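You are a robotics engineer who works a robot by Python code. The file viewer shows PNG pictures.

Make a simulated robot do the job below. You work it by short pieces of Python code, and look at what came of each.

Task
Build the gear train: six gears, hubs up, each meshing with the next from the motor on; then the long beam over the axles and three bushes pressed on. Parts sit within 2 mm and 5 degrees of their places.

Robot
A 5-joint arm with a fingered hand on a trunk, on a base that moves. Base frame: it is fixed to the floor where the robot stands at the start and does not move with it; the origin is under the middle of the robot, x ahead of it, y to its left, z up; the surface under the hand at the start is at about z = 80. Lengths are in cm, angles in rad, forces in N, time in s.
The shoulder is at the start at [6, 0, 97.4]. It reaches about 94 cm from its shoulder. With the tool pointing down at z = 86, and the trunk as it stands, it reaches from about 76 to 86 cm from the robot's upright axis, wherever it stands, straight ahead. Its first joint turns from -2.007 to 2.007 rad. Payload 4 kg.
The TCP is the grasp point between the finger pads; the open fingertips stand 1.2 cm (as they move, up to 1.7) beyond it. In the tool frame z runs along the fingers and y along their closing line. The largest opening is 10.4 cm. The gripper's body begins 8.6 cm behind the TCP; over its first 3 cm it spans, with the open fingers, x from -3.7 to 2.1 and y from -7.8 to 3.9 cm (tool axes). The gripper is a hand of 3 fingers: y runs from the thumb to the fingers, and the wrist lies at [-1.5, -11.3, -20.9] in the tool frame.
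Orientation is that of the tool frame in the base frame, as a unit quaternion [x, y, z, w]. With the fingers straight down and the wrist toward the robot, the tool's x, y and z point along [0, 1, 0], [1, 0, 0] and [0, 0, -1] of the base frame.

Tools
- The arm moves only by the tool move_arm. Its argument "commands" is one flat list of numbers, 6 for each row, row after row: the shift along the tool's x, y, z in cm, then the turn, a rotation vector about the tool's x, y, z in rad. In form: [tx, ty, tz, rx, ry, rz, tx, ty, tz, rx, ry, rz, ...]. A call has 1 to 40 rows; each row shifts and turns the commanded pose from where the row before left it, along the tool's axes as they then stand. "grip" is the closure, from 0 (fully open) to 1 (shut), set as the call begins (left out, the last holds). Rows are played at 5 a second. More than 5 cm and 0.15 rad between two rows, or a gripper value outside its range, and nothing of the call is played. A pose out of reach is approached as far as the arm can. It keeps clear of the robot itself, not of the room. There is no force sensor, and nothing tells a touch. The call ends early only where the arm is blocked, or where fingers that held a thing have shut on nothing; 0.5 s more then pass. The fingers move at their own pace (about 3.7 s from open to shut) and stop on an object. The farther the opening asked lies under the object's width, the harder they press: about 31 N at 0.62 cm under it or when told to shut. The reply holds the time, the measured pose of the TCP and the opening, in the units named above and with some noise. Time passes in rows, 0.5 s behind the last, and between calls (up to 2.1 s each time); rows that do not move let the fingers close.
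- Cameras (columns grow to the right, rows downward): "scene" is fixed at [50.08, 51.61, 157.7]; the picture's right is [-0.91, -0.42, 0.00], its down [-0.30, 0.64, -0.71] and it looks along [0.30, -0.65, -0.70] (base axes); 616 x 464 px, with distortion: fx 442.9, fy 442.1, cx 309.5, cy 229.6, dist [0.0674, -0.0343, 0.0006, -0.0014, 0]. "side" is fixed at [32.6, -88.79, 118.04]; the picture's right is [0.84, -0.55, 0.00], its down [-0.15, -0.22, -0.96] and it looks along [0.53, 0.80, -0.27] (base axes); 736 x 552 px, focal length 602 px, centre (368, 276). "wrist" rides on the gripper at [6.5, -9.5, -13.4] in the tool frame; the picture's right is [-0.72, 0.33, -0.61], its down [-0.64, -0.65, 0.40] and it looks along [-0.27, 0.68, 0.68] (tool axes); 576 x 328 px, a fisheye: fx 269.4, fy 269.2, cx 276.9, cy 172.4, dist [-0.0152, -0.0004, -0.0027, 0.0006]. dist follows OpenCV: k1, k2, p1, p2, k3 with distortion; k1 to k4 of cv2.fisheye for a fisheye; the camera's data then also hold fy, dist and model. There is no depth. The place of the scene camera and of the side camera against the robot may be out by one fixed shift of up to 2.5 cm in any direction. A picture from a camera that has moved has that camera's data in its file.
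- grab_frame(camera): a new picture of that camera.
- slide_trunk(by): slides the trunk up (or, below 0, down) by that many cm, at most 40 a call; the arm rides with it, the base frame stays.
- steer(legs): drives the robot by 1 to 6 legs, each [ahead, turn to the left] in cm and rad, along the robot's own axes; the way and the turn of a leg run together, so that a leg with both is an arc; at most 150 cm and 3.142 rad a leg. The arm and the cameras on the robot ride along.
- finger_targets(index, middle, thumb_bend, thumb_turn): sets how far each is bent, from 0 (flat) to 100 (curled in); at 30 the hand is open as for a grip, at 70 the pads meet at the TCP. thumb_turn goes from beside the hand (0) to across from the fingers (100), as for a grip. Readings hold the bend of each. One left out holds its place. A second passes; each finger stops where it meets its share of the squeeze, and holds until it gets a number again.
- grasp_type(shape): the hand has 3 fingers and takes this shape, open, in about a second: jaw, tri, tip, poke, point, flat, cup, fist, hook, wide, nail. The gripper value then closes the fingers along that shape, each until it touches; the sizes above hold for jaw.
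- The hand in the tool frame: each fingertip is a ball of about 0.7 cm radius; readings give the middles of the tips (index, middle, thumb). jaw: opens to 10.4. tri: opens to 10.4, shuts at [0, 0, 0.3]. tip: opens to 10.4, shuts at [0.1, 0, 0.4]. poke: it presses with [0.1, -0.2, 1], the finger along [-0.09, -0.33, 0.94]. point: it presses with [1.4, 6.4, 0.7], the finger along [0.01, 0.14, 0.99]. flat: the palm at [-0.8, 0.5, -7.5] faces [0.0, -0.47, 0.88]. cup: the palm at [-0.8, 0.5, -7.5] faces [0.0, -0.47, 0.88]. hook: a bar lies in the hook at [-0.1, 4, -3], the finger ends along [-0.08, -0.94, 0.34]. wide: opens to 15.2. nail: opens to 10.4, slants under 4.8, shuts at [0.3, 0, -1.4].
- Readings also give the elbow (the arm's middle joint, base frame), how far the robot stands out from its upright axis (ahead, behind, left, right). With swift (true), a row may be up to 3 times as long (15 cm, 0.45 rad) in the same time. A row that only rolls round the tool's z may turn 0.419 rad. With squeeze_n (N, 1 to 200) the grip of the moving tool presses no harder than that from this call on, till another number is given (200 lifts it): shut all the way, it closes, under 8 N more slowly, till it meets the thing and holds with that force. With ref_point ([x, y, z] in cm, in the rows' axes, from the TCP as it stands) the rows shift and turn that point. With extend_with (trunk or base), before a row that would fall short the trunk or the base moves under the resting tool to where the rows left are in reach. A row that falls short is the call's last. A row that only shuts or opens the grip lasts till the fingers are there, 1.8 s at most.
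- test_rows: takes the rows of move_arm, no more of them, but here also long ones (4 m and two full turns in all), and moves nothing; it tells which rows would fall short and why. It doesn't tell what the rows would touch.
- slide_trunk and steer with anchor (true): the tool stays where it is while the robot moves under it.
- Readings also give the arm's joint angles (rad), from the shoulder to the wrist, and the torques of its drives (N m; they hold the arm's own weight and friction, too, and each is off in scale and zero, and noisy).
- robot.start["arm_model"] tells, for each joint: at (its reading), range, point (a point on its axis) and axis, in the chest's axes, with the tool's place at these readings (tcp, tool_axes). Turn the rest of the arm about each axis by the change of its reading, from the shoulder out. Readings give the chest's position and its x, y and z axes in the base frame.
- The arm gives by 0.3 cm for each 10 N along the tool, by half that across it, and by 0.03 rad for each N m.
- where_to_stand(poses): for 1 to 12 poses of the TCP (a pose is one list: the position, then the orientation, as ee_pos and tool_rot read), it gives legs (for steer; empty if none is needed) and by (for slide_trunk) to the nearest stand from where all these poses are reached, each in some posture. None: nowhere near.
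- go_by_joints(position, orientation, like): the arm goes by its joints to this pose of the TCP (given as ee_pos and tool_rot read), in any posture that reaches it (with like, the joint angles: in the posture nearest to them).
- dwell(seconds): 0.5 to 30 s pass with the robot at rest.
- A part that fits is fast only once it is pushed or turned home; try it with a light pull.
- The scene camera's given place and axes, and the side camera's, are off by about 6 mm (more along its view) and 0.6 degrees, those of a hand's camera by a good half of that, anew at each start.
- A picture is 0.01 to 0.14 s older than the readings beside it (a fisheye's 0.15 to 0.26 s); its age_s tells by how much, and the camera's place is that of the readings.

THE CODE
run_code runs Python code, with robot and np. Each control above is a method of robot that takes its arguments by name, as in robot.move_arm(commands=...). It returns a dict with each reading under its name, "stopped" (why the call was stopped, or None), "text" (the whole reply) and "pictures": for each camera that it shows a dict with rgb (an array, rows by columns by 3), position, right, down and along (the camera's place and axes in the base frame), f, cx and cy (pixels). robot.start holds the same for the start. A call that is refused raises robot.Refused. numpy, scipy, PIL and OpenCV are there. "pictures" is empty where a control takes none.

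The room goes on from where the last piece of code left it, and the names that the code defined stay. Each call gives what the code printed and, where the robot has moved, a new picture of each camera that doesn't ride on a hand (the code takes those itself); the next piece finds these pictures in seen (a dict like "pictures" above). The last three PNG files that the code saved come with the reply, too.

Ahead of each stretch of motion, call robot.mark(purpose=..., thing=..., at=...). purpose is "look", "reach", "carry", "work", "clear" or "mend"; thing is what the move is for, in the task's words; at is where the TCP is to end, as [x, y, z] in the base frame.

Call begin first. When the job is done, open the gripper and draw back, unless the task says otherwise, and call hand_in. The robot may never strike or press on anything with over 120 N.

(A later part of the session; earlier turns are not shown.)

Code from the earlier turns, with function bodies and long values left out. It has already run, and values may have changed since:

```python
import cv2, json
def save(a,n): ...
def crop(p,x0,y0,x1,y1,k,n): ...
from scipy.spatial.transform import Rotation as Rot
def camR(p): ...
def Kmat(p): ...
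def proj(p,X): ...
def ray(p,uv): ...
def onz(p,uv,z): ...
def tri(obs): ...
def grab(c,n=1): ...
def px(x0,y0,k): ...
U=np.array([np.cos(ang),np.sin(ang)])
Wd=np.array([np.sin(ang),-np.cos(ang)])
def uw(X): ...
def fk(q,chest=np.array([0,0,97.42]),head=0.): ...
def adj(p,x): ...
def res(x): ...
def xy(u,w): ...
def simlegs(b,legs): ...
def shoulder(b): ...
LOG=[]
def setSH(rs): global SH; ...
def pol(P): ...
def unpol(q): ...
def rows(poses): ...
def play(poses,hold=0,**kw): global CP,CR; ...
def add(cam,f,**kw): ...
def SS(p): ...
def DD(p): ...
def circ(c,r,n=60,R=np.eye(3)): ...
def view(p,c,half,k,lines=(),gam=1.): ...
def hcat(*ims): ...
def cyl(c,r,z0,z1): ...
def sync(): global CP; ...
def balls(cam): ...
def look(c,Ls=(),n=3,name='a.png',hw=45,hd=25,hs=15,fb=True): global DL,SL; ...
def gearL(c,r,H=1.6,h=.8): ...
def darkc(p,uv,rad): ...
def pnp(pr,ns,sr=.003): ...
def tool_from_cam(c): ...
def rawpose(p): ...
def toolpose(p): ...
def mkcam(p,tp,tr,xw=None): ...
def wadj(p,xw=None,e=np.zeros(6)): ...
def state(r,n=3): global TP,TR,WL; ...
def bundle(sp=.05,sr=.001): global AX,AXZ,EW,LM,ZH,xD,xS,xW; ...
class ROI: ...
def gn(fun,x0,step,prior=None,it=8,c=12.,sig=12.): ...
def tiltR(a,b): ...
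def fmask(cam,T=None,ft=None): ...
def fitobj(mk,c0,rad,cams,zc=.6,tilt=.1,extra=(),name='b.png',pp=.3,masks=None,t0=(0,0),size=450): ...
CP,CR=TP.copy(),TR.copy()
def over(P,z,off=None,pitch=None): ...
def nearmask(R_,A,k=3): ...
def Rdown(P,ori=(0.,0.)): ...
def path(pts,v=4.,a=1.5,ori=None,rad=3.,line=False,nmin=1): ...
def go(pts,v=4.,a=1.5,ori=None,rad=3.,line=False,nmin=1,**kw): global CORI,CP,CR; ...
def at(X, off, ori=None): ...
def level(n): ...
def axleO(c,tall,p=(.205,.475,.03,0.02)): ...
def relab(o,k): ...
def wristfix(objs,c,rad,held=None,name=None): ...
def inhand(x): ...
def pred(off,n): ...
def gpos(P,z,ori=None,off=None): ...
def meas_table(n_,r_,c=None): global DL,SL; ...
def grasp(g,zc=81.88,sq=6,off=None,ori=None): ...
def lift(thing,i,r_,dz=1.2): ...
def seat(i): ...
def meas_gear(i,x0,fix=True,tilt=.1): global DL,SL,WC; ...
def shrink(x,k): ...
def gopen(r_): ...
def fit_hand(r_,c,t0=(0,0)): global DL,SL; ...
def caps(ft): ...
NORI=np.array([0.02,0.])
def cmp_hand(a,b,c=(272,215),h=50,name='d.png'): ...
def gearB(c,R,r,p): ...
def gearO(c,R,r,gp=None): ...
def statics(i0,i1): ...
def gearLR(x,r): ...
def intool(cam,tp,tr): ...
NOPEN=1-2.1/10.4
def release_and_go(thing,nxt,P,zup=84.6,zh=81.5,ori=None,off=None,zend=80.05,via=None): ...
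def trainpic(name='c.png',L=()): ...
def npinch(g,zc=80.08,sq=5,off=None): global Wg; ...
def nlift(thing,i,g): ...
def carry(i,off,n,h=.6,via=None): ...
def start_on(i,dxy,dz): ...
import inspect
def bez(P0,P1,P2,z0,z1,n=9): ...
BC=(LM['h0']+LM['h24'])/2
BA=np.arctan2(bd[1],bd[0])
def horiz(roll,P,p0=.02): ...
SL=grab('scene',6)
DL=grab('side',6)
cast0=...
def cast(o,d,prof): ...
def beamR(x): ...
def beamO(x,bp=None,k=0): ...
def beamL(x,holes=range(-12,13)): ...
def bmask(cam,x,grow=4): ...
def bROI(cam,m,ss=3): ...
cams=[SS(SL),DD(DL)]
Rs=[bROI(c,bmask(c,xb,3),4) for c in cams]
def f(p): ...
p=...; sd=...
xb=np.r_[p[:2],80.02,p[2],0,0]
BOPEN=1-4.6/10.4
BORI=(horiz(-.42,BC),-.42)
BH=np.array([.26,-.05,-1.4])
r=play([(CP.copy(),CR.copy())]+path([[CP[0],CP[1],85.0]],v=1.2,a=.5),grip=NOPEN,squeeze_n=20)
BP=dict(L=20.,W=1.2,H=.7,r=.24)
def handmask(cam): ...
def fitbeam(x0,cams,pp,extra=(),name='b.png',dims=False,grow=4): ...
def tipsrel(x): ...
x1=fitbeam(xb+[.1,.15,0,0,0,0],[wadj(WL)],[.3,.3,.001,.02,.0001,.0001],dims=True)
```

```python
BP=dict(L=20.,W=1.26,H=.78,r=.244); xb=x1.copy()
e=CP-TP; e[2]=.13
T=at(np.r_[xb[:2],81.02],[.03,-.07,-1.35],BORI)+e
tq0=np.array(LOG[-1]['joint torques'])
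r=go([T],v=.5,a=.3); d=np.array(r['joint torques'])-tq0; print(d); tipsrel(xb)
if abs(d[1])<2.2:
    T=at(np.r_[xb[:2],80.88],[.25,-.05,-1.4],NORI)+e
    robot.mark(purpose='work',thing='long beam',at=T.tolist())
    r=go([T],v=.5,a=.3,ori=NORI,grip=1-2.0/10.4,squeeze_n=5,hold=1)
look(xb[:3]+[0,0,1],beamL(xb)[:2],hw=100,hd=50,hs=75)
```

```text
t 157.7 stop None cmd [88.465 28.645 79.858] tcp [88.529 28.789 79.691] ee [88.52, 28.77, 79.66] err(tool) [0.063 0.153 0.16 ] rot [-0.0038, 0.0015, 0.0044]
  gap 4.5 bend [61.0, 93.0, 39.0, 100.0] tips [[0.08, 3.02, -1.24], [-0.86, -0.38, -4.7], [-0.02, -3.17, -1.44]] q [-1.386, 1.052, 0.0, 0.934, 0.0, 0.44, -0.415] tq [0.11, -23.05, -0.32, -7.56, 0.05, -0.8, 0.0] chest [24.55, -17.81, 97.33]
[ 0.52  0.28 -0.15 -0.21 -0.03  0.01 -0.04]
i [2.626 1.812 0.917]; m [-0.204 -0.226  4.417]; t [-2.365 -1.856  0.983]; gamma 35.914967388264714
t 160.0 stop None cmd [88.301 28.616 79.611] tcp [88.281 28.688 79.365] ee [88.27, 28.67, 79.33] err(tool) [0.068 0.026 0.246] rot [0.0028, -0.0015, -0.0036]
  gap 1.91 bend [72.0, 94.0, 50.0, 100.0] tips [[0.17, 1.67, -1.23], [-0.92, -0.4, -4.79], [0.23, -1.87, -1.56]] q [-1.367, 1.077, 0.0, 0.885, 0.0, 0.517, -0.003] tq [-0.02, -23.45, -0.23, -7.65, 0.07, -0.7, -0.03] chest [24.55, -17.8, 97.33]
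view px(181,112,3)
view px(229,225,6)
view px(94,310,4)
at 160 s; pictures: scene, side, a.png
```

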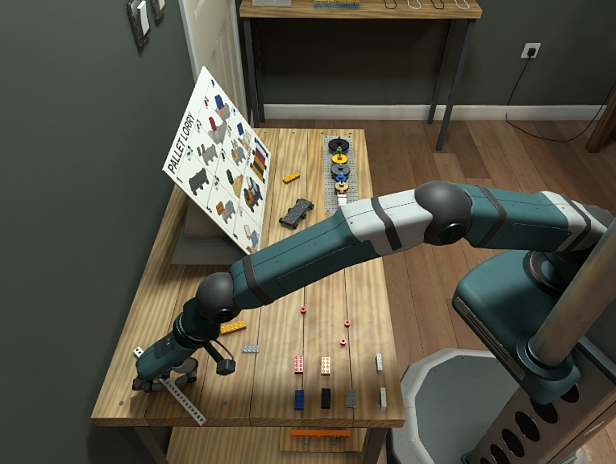

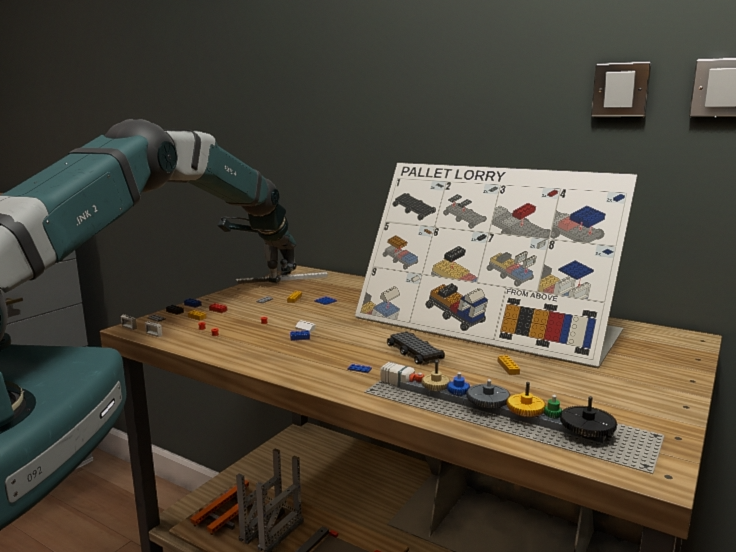

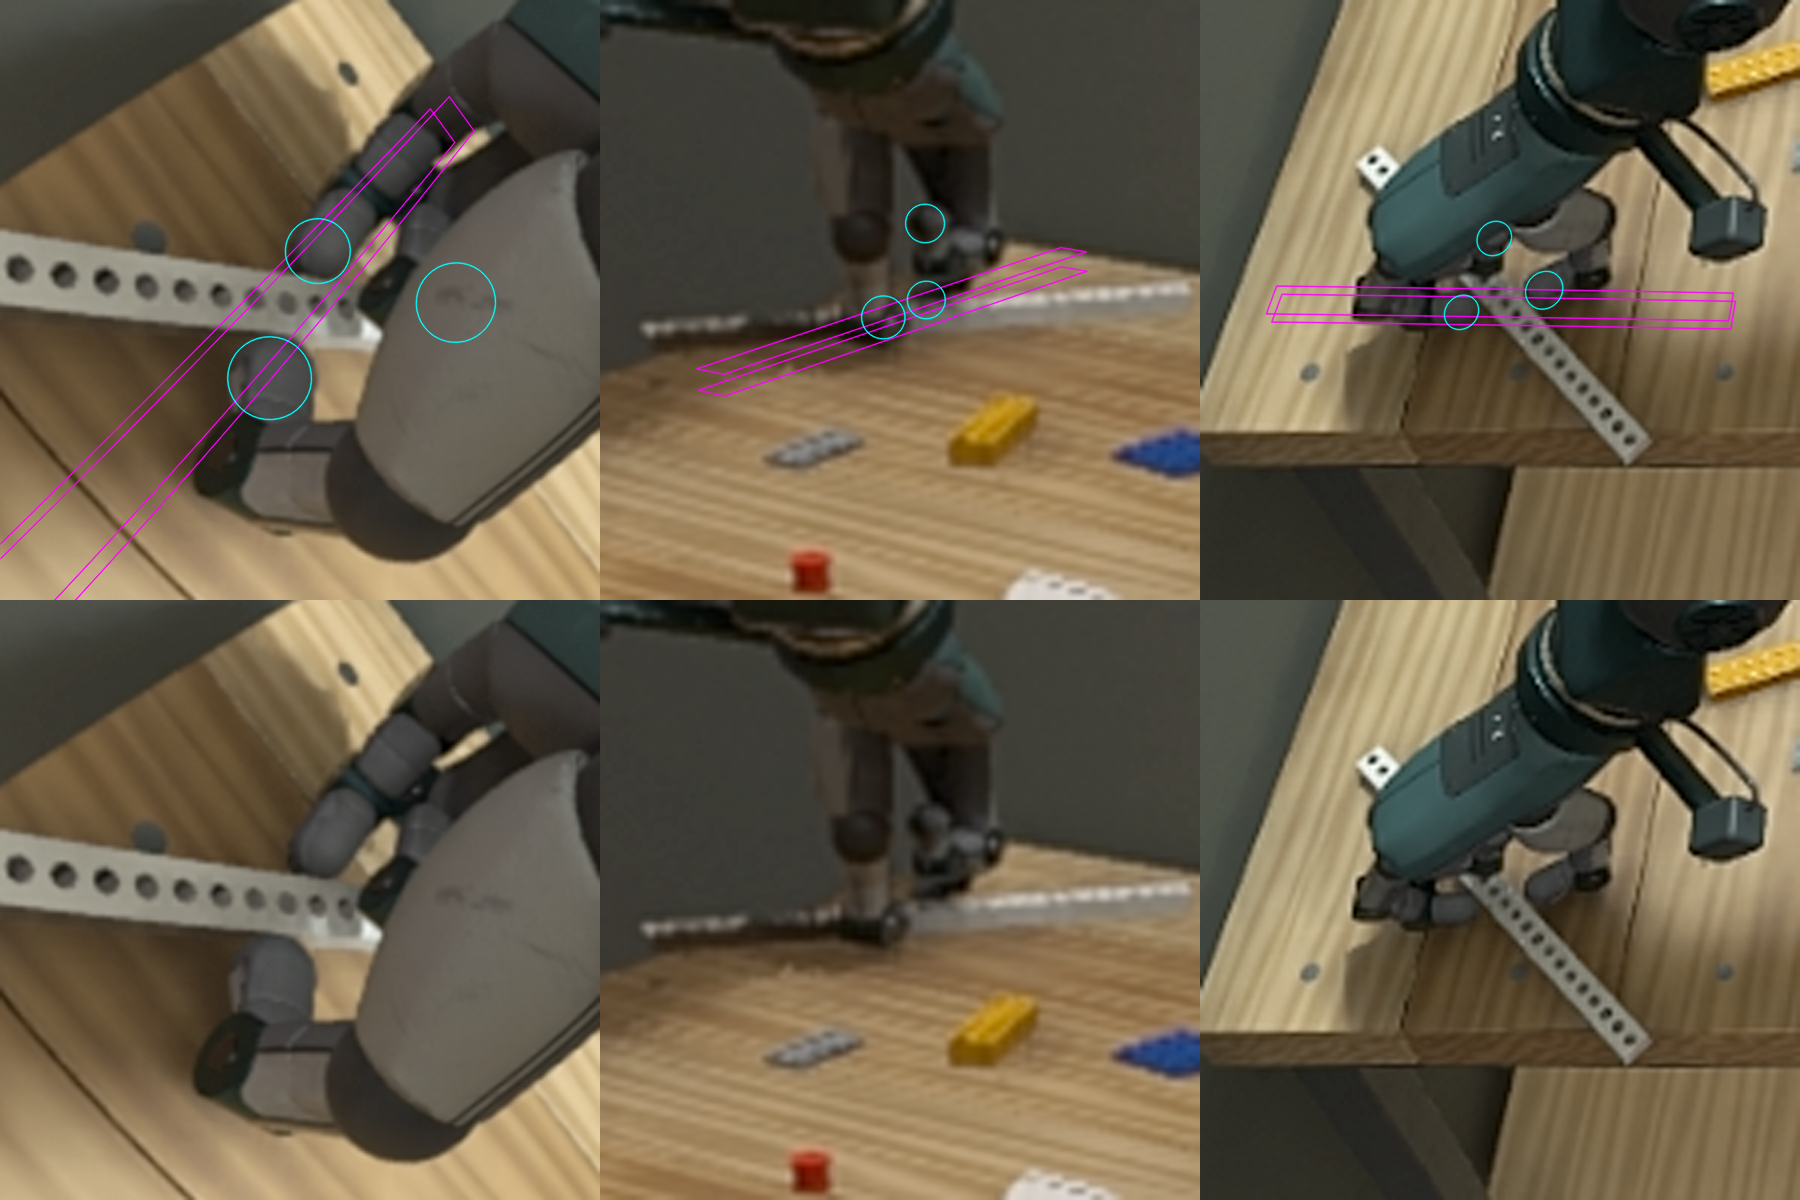

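```python
P=px(94,310,4); a=onz(SS(SL),P(430,440),80.8)[0]; b=onz(SS(SL),P(172,160),80.8)[0]; print(a,b,np.linalg.norm(a-b))
x0=np.r_[((a+b)/2)[:2],80.02,np.arctan2(*(b-a)[1::-1]),0,0]
xs=fitbeam(x0,[SS(SL)],[.3,.3,.001,.02,.0001,.0001],name='c.png',grow=3); tipsrel(xs)
xb=fitbeam(xs,[wadj(WL)],[.3,.3,.001,.02,.0001,.0001]); tipsrel(xb); print('centre in tool',TR.T@(xb[:3]-TP))
```

```text
[79.496 31.492 80.8  ] [97.795 25.695 80.8  ] 19.19535923389459
beam [88.6744, 28.5862, 80.0203, -0.3085, 0.0, 0.0] sd [0.0034, 0.0043, 0.001, 0.0006, 0.0001, 0.0001] cost 1114
i [0.346 1.455 0.603]; m [ 0.099 -0.923  4.129]; t [-1.631 -1.489  0.872]; gamma 57.091950832099855
beam [88.6462, 28.6979, 80.0196, -0.3067, 0.0, 0.0] sd [0.0009, 0.0011, 0.0009, 0.0002, 0.0001, 0.0001] cost 3482
i [0.409 1.356 0.604]; m [ 0.158 -1.021  4.13 ]; t [-1.573 -1.583  0.873]; gamma 56.98726189985539
centre in tool [-0.225  0.299 -0.649]
at 160 s; pictures: c.png, b.png
```

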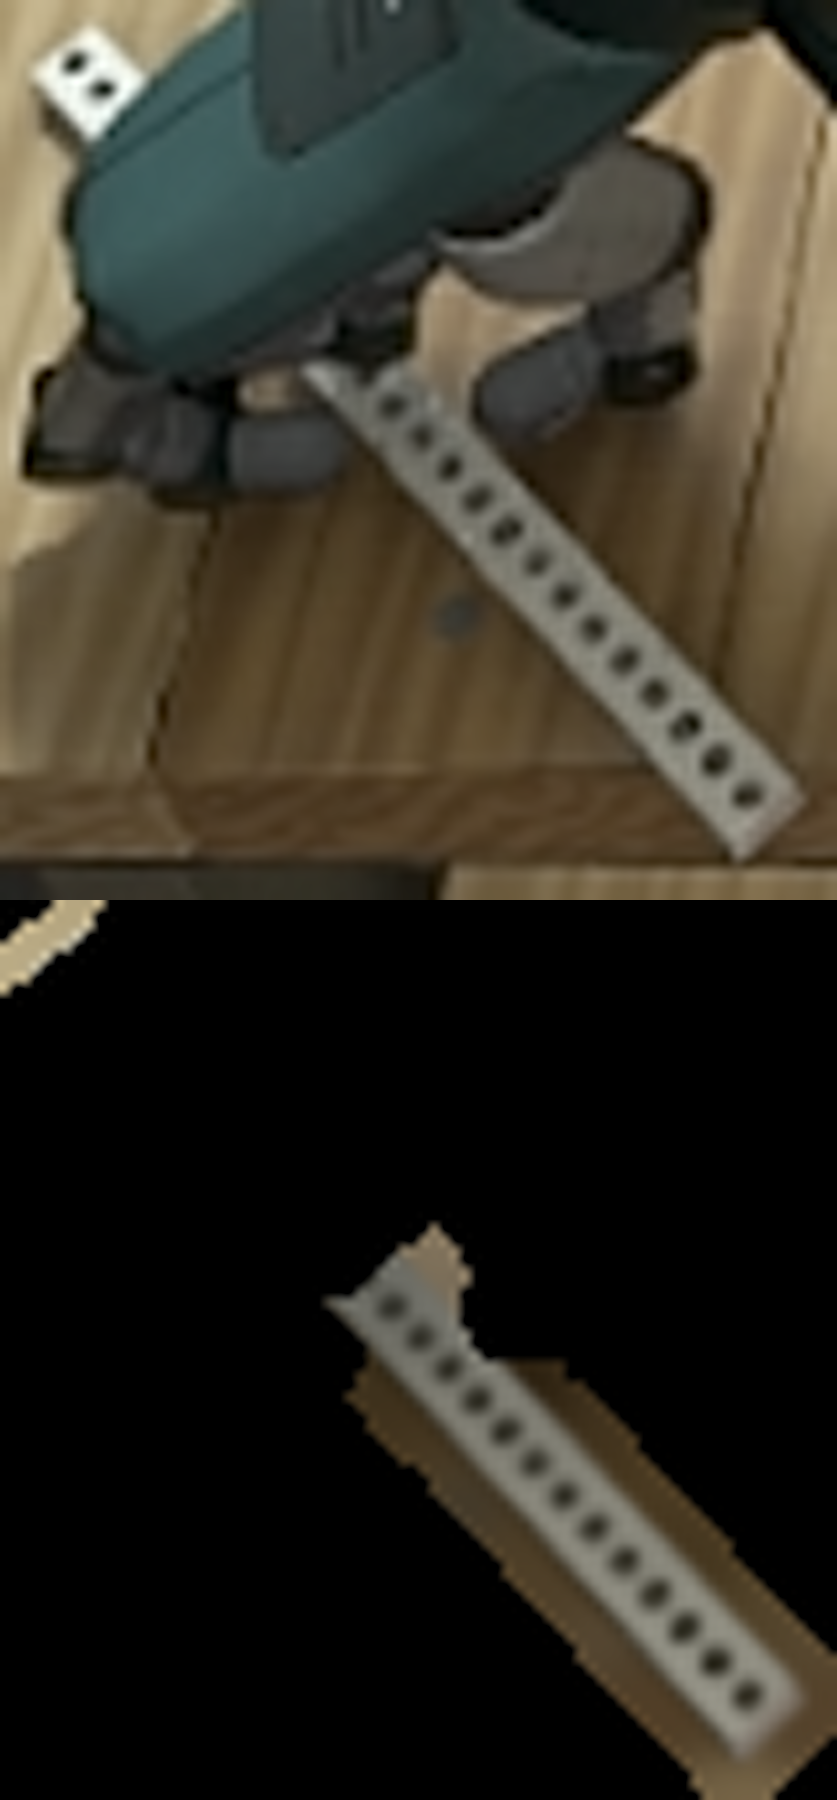

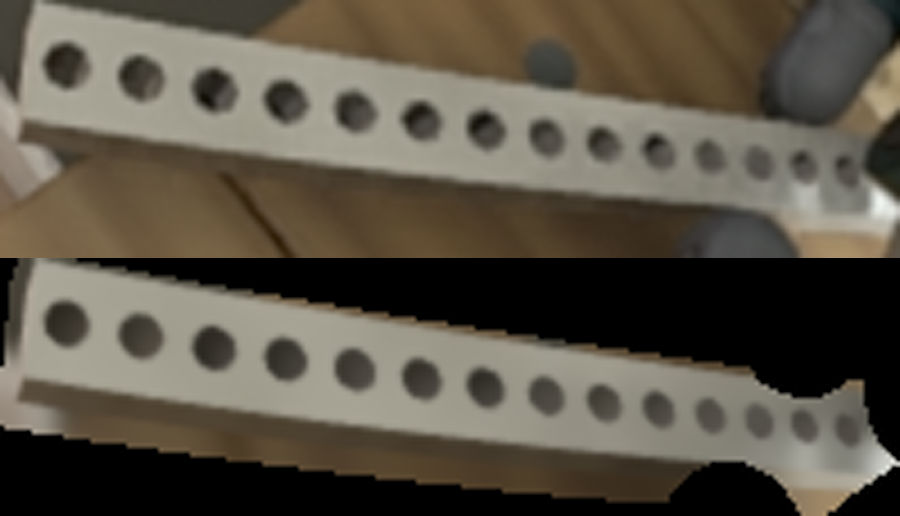

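```python
Rb=beamR(xb); T=CP+Rb@[.65,.06,0]; T[2]=79.52
robot.mark(purpose='reach',thing='long beam',at=T.tolist())
go([T],v=.4,a=.3)
r=play([],hold=4,grip=1.0,squeeze_n=5); Wg=WL
look(xb[:3]+[0,0,1],(),hw=100,hd=50,hs=75)
```

```text
t 160.9 stop None cmd [88.939 28.477 79.52 ] tcp [88.93  28.506 79.321] ee [88.9, 28.49, 79.31] err(tool) [0.029 0.008 0.199] rot [0.0033, -0.0012, -0.0017]
  gap 1.94 bend [72.0, 93.0, 50.0, 100.0] tips [[0.24, 1.75, -1.4], [-0.94, -0.46, -4.7], [0.23, -1.87, -1.56]] q [-1.36, 1.098, 0.0, 0.846, 0.0, 0.536, -0.002] tq [0.07, -23.07, -0.2, -7.1, 0.06, -0.55, 0.0] chest [24.55, -17.81, 97.33]
t 162.6 stop None cmd [88.939 28.477 79.52 ] tcp [88.947 28.506 79.341] ee [88.91, 28.48, 79.3] err(tool) [0.017 0.021 0.18 ] rot [0.0017, -0.0012, -0.0017]
  gap 0.97 bend [74.0, 99.0, 50.0, 100.0] tips [[0.34, 1.07, -1.48], [-0.84, -0.35, -5.72], [0.36, -1.31, -1.68]] q [-1.36, 1.096, 0.0, 0.846, 0.0, 0.534, -0.002] tq [-0.18, -23.44, -0.15, -7.6, 0.05, -0.63, 0.02] chest [24.55, -17.81, 97.33]
view px(180,112,3)
view px(232,224,6)
view px(91,307,4)
at 163 s; pictures: scene, side, a.png
```

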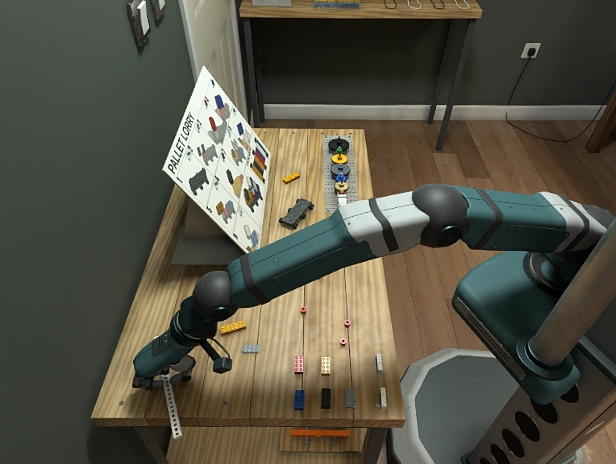

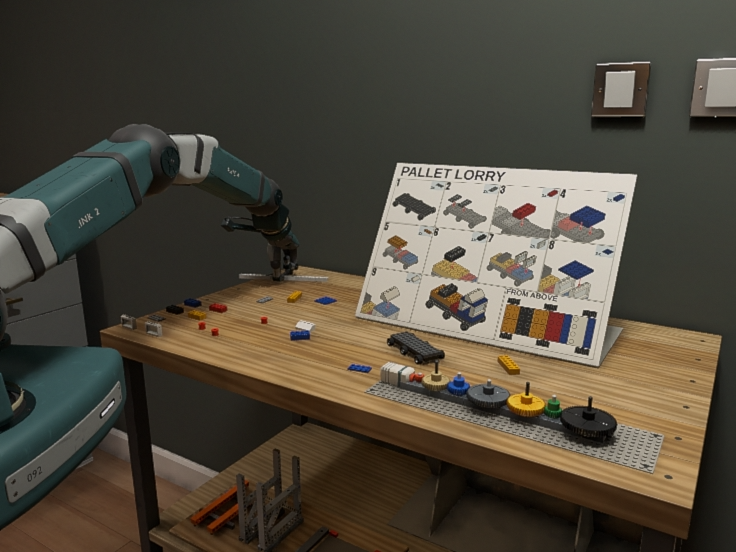

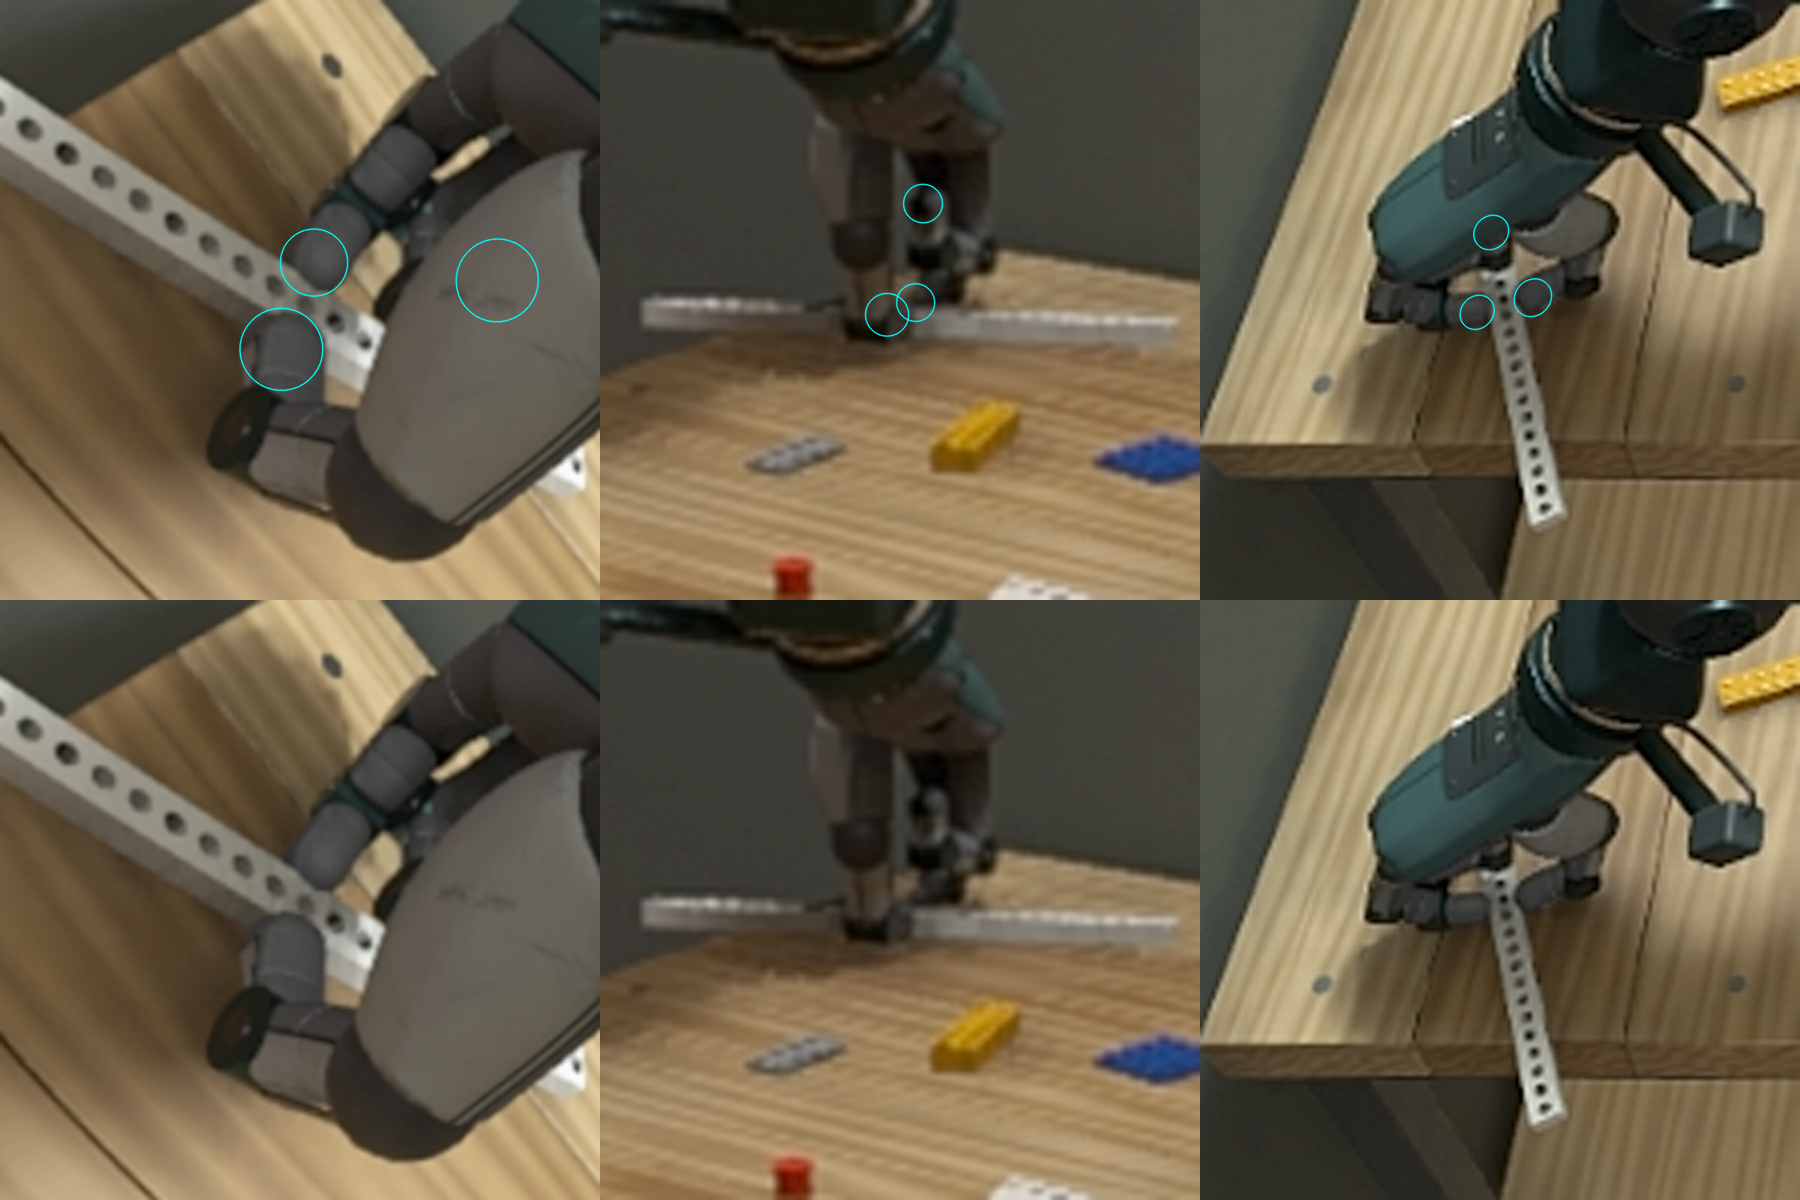

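```python
P=px(91,307,4); a=onz(SS(SL),P(345,508),80.8)[0]; b=onz(SS(SL),P(304,297),80.8)[0]; print(a,b,np.linalg.norm(a-b))
dd=(b-a)/np.linalg.norm(b-a); x0=np.r_[(a+9.6*dd)[:2],80.02,np.arctan2(dd[1],dd[0]),0,0]
xs=fitbeam(x0,[SS(SL),DD(DL)],[.3,.3,.2,.02,.02,.3],name='c.png',grow=3); tipsrel(xs)
xb=fitbeam(xs+[0,.1,0,0,0,0],[wadj(WL)],[.3,.3,.2,.02,.02,.3]); tipsrel(xb); print('centre in tool',TR.T@(xb[:3]-TP))
save(np.vstack([view(wadj(WL),(250,200),(150,100),5,L,.7) for L in (beamL(xb),())]),'a.png')
```

```text
[81.766 34.932 80.8  ] [88.913 28.383 80.8  ] 9.694134731435335
beam [88.8491, 28.4495, 80.0188, -0.741, 0.0007, -0.0571] sd [0.004, 0.0038, 0.0038, 0.0005, 0.0005, 0.0052] cost 2112
i [-0.149  1.141  0.887]; m [ 0.786 -0.754  5.001]; t [-0.525 -1.218  0.909]; gamma 81.39459019395117
beam [88.7875, 28.594, 80.0893, -0.7322, 0.0056, -0.0755] sd [0.0013, 0.0015, 0.0022, 0.0002, 0.0003, 0.0012] cost 1828
i [0.001 1.065 0.833]; m [ 0.9   -0.914  4.915]; t [-0.398 -1.29   0.809]; gamma 80.88990372581786
centre in tool [ 0.168 -0.055 -0.75 ]
view px(100,100,5)
view px(100,100,5)
at 163 s; pictures: c.png, b.png, a.png
```

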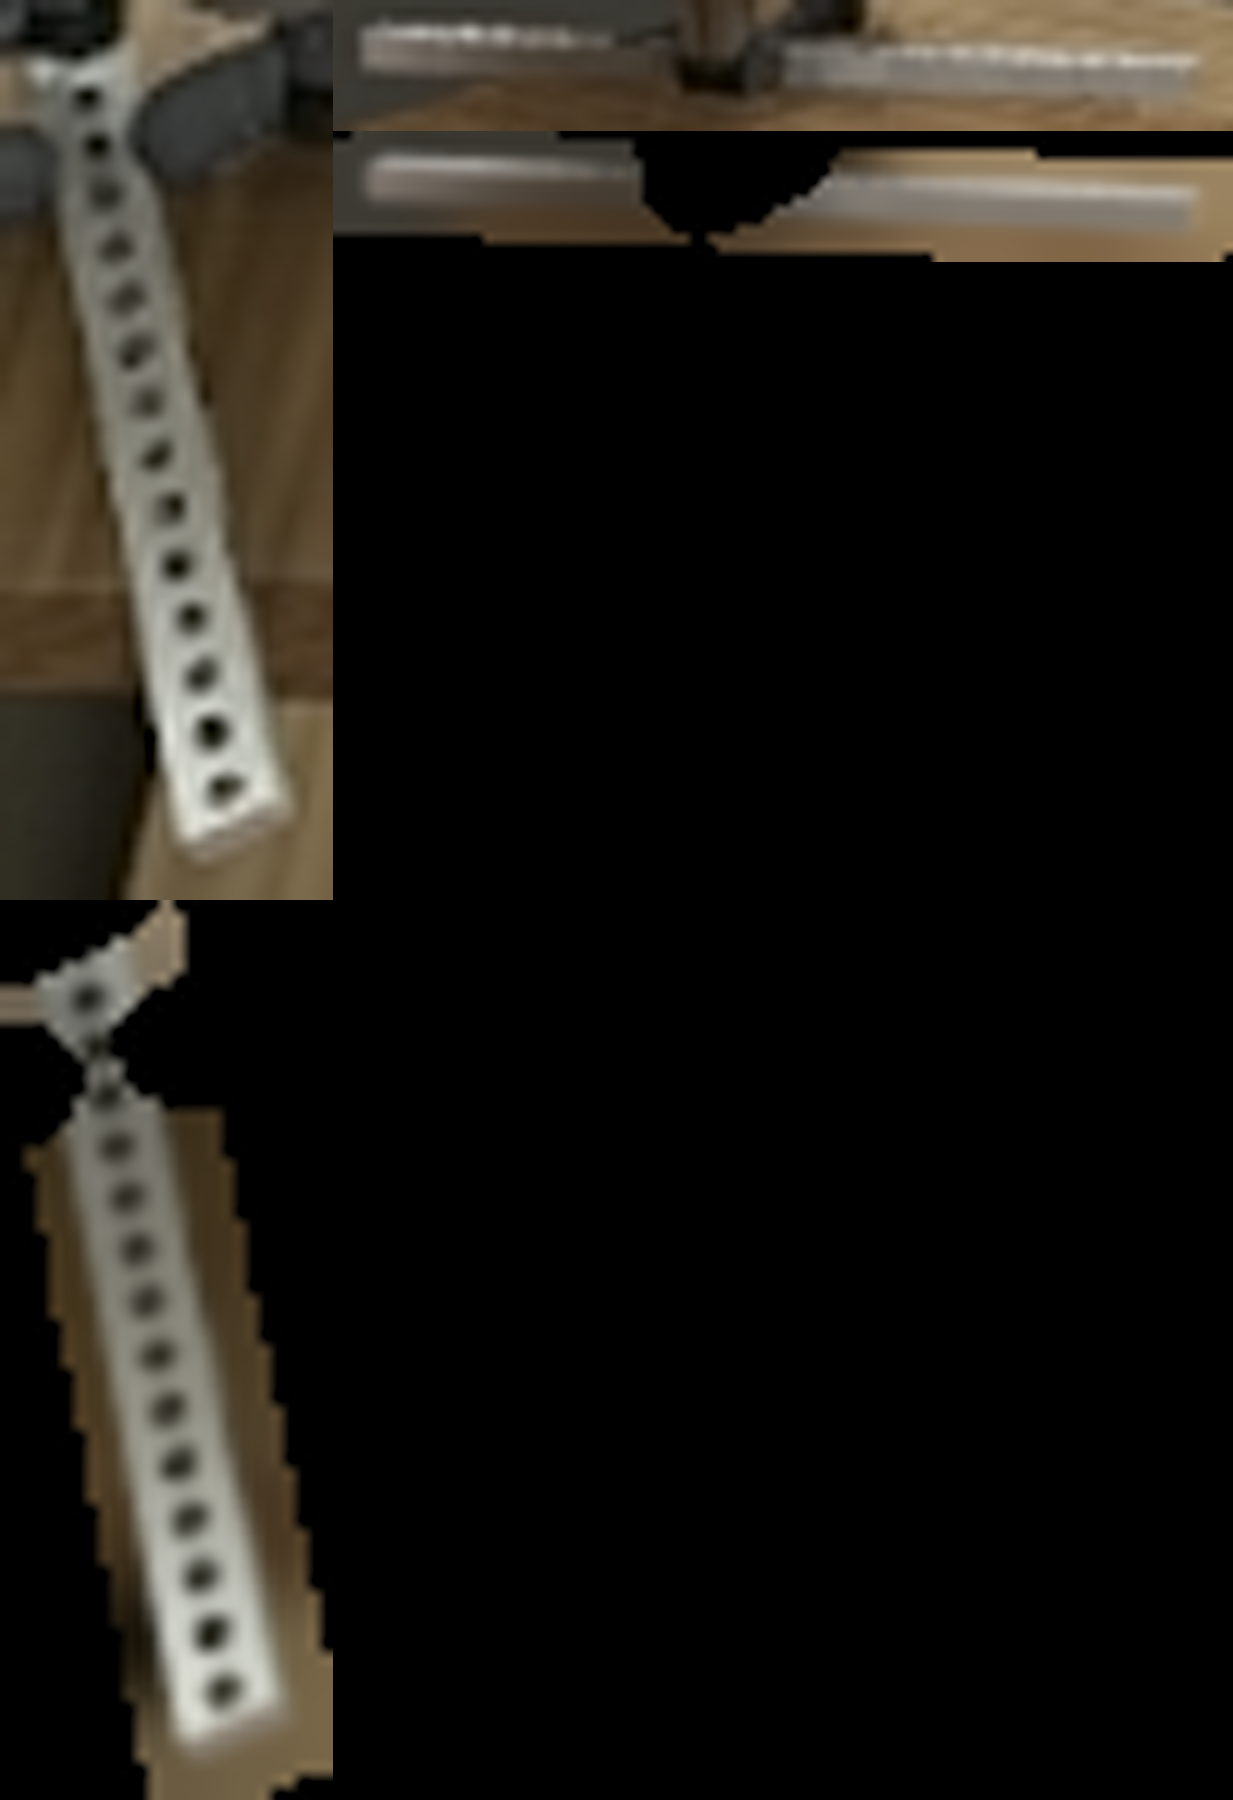

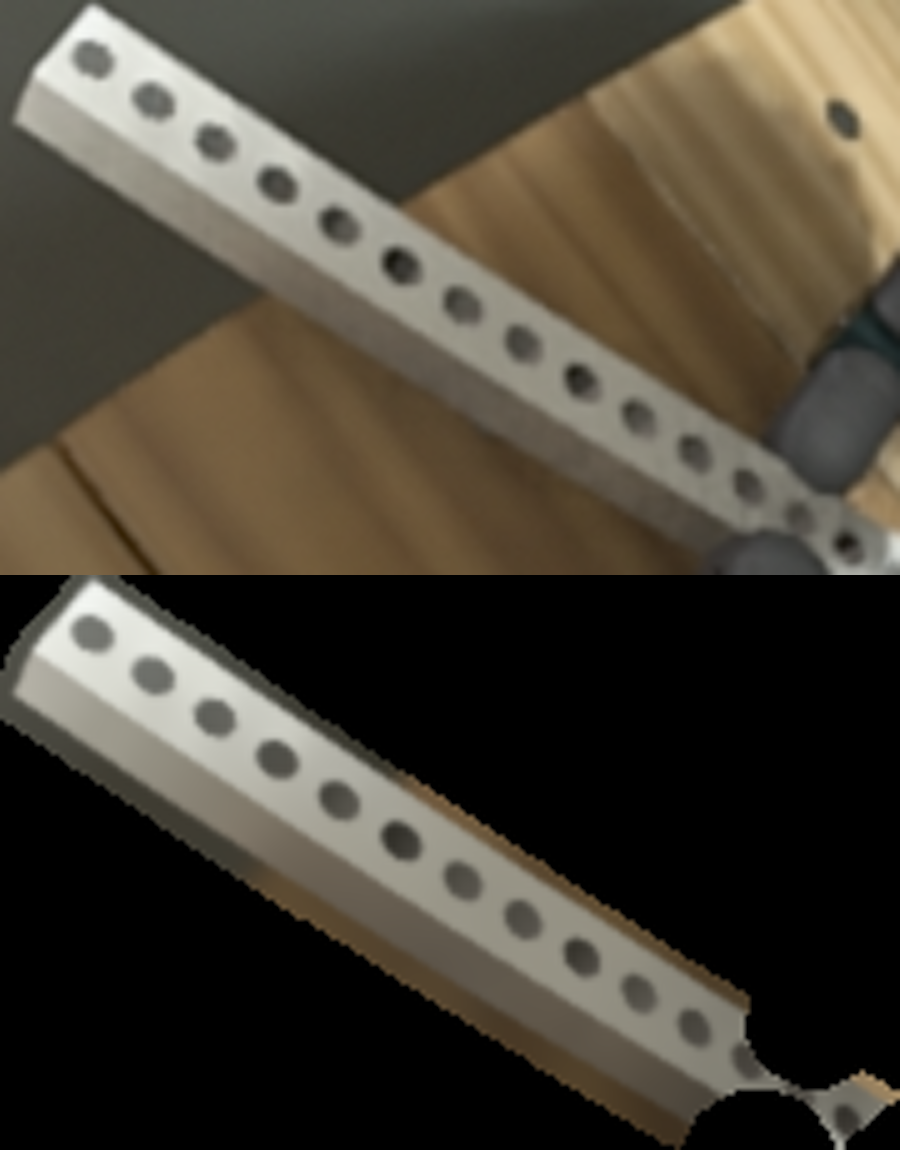

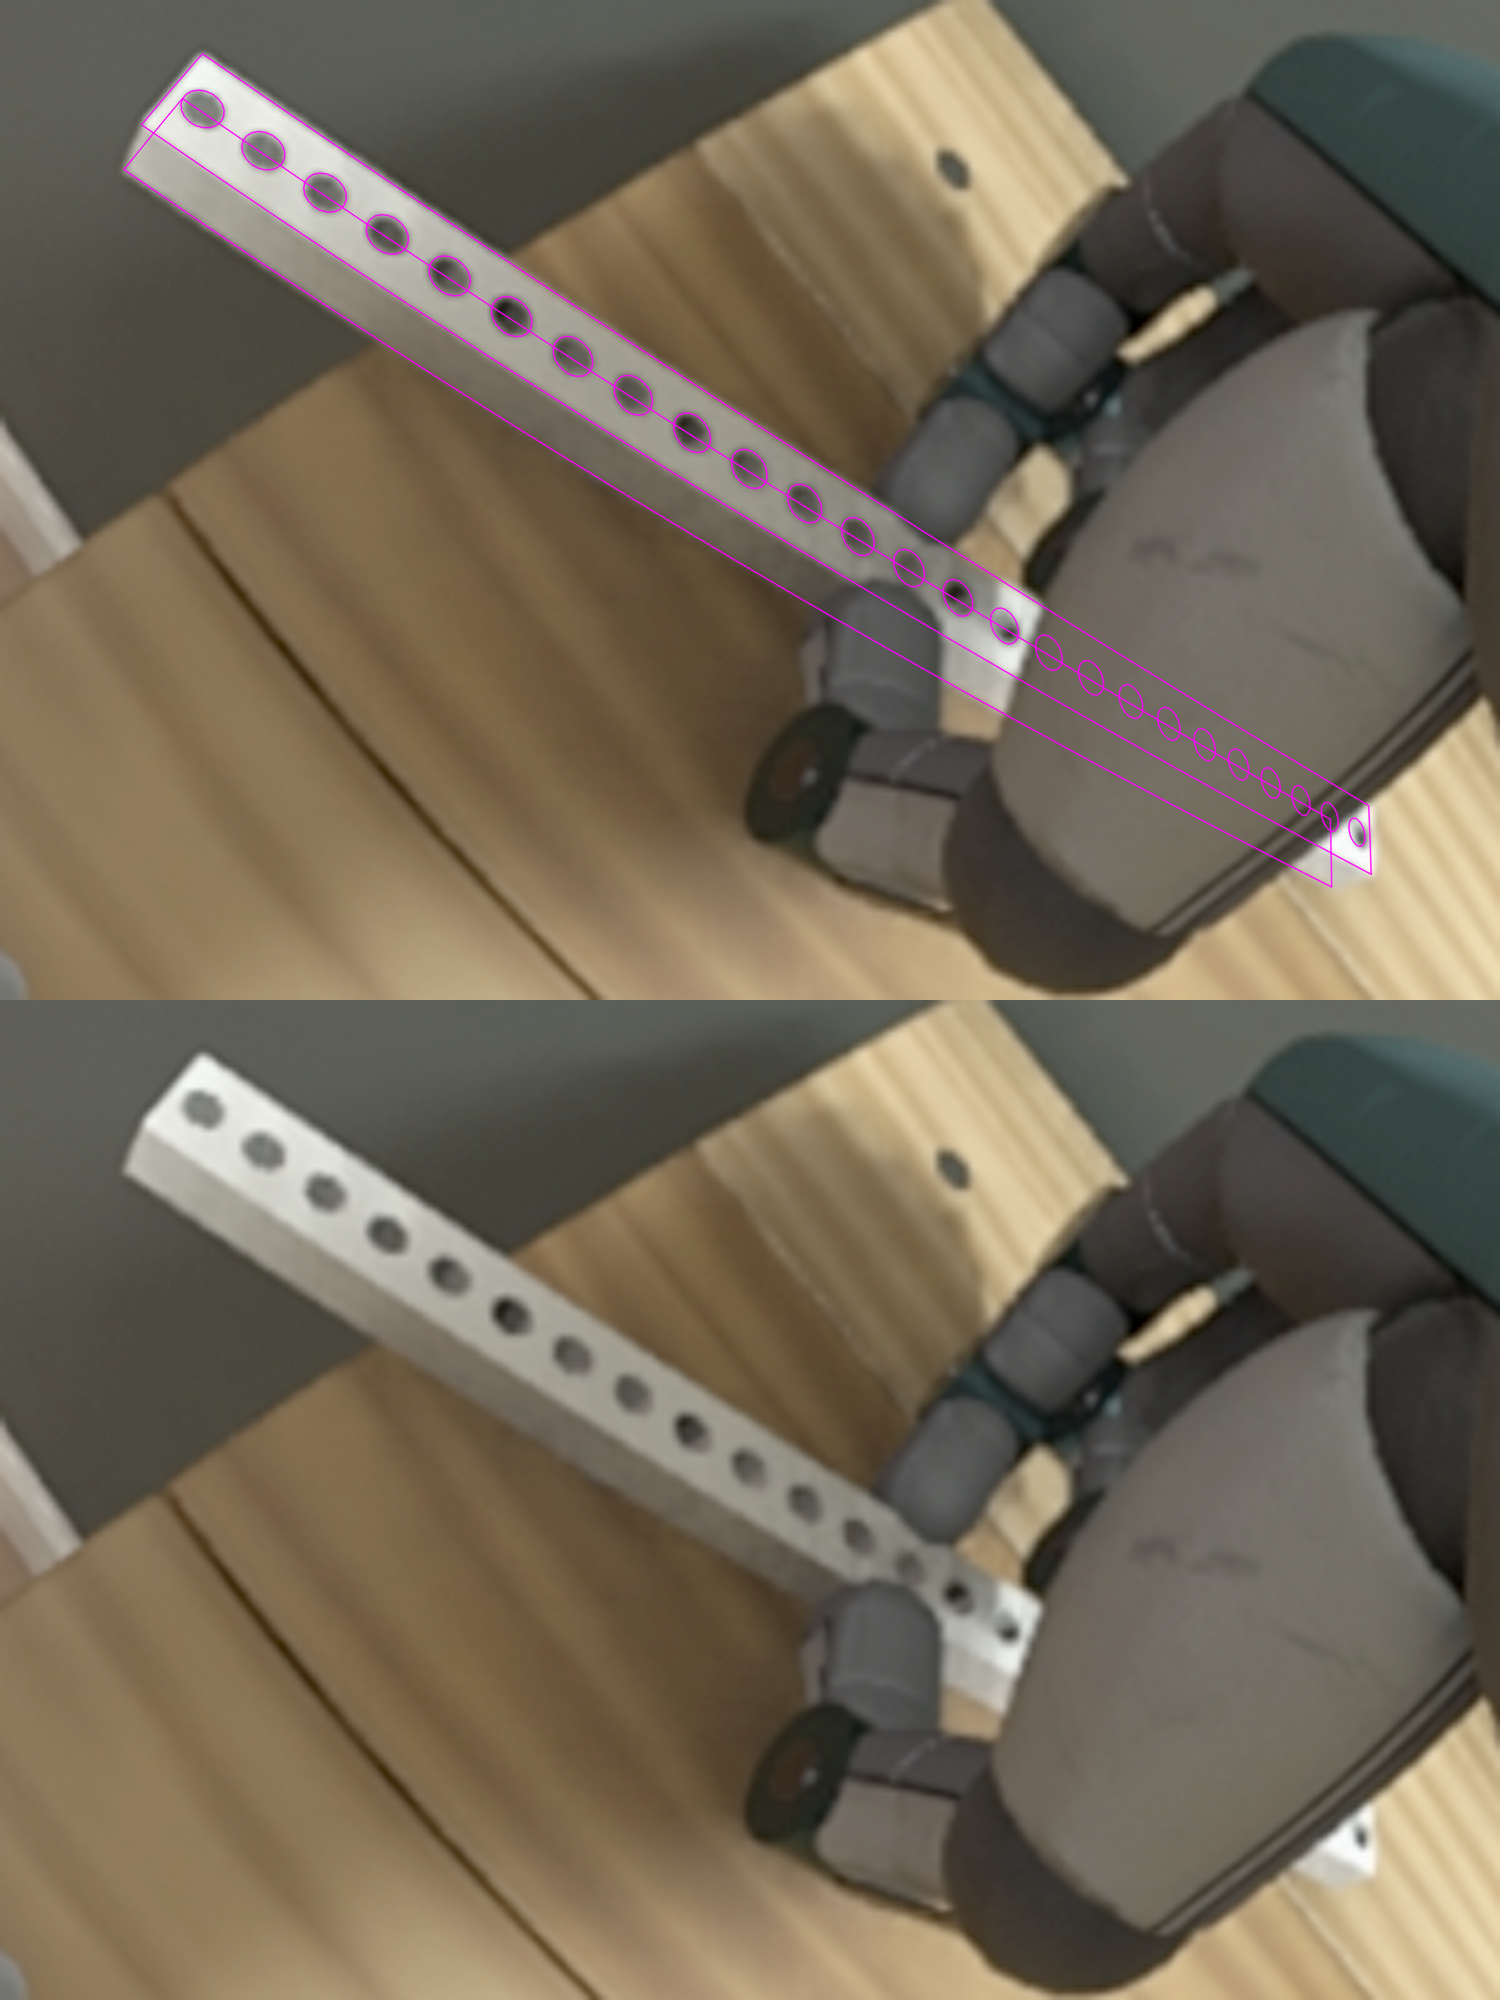

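```python
def b_in_tool(x,T=None):
    tp,tr=(TP,TR) if T is None else T; return tr.T@(x[:3]-tp),tr.T@beamR(x)
def b_world(bt,T=None):
    tp,tr=(TP,TR) if T is None else T; return np.r_[tp+tr@bt[0],Rot.from_matrix(tr@bt[1]).as_euler('ZYX')]
BT=b_in_tool(xb); BT0=BT; MID=(seat(0)+seat(5))/2+[0,0,1.6]
def refit():
    global BT
    x0=b_world(BT); x=fitbeam(x0,[wadj(WL)],[.3,.3,.2,.03,.03,.3]); print('moved in hand',(x-x0).round(4).tolist()); BT=b_in_tool(x); tipsrel(x); return x
robot.mark(purpose='carry',thing='long beam',at=(MID-[0,0,.7]).tolist())
go([CP+np.r_[.2*Wd,.6],CP+np.r_[1.5*Wd,1.6]],v=.6,a=.25,rad=.5,hold=2)
xb=refit(); cmp_hand(Wg,WL)
```

```text
t 164.3 stop None cmd [89.564 27.114 81.12 ] tcp [89.607 27.142 80.796] ee [89.58, 27.14, 80.71] err(tool) [-0.004  0.044  0.325] rot [0.0031, -0.0015, -0.001]
  gap 0.88 bend [74.0, 99.0, 50.0, 100.0] tips [[0.44, 1.13, -1.26], [-0.84, -0.35, -5.72], [0.36, -1.31, -1.68]] q [-1.34, 1.059, 0.0, 0.873, 0.0, 0.546, -0.002] tq [-0.16, -23.0, -0.24, -7.95, 0.03, -0.67, 0.02] chest [24.56, -17.8, 97.33]
beam [89.4251, 27.23, 81.4917, -0.7572, 0.0098, -0.0819] sd [0.0013, 0.0015, 0.0023, 0.0002, 0.0003, 0.0013] cost 2029
moved in hand [-0.0251, -0.0038, -0.0528, -0.0054, 0.0042, -0.0049]
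i [-0.08   1.172  0.68 ]; m [ 0.897 -0.917  4.969]; t [-0.38  -1.281  0.856]; gamma 81.20069697563756
view px(222,165,6)
view px(222,165,6)
at 164 s; pictures: scene, side, b.png, d.png
```

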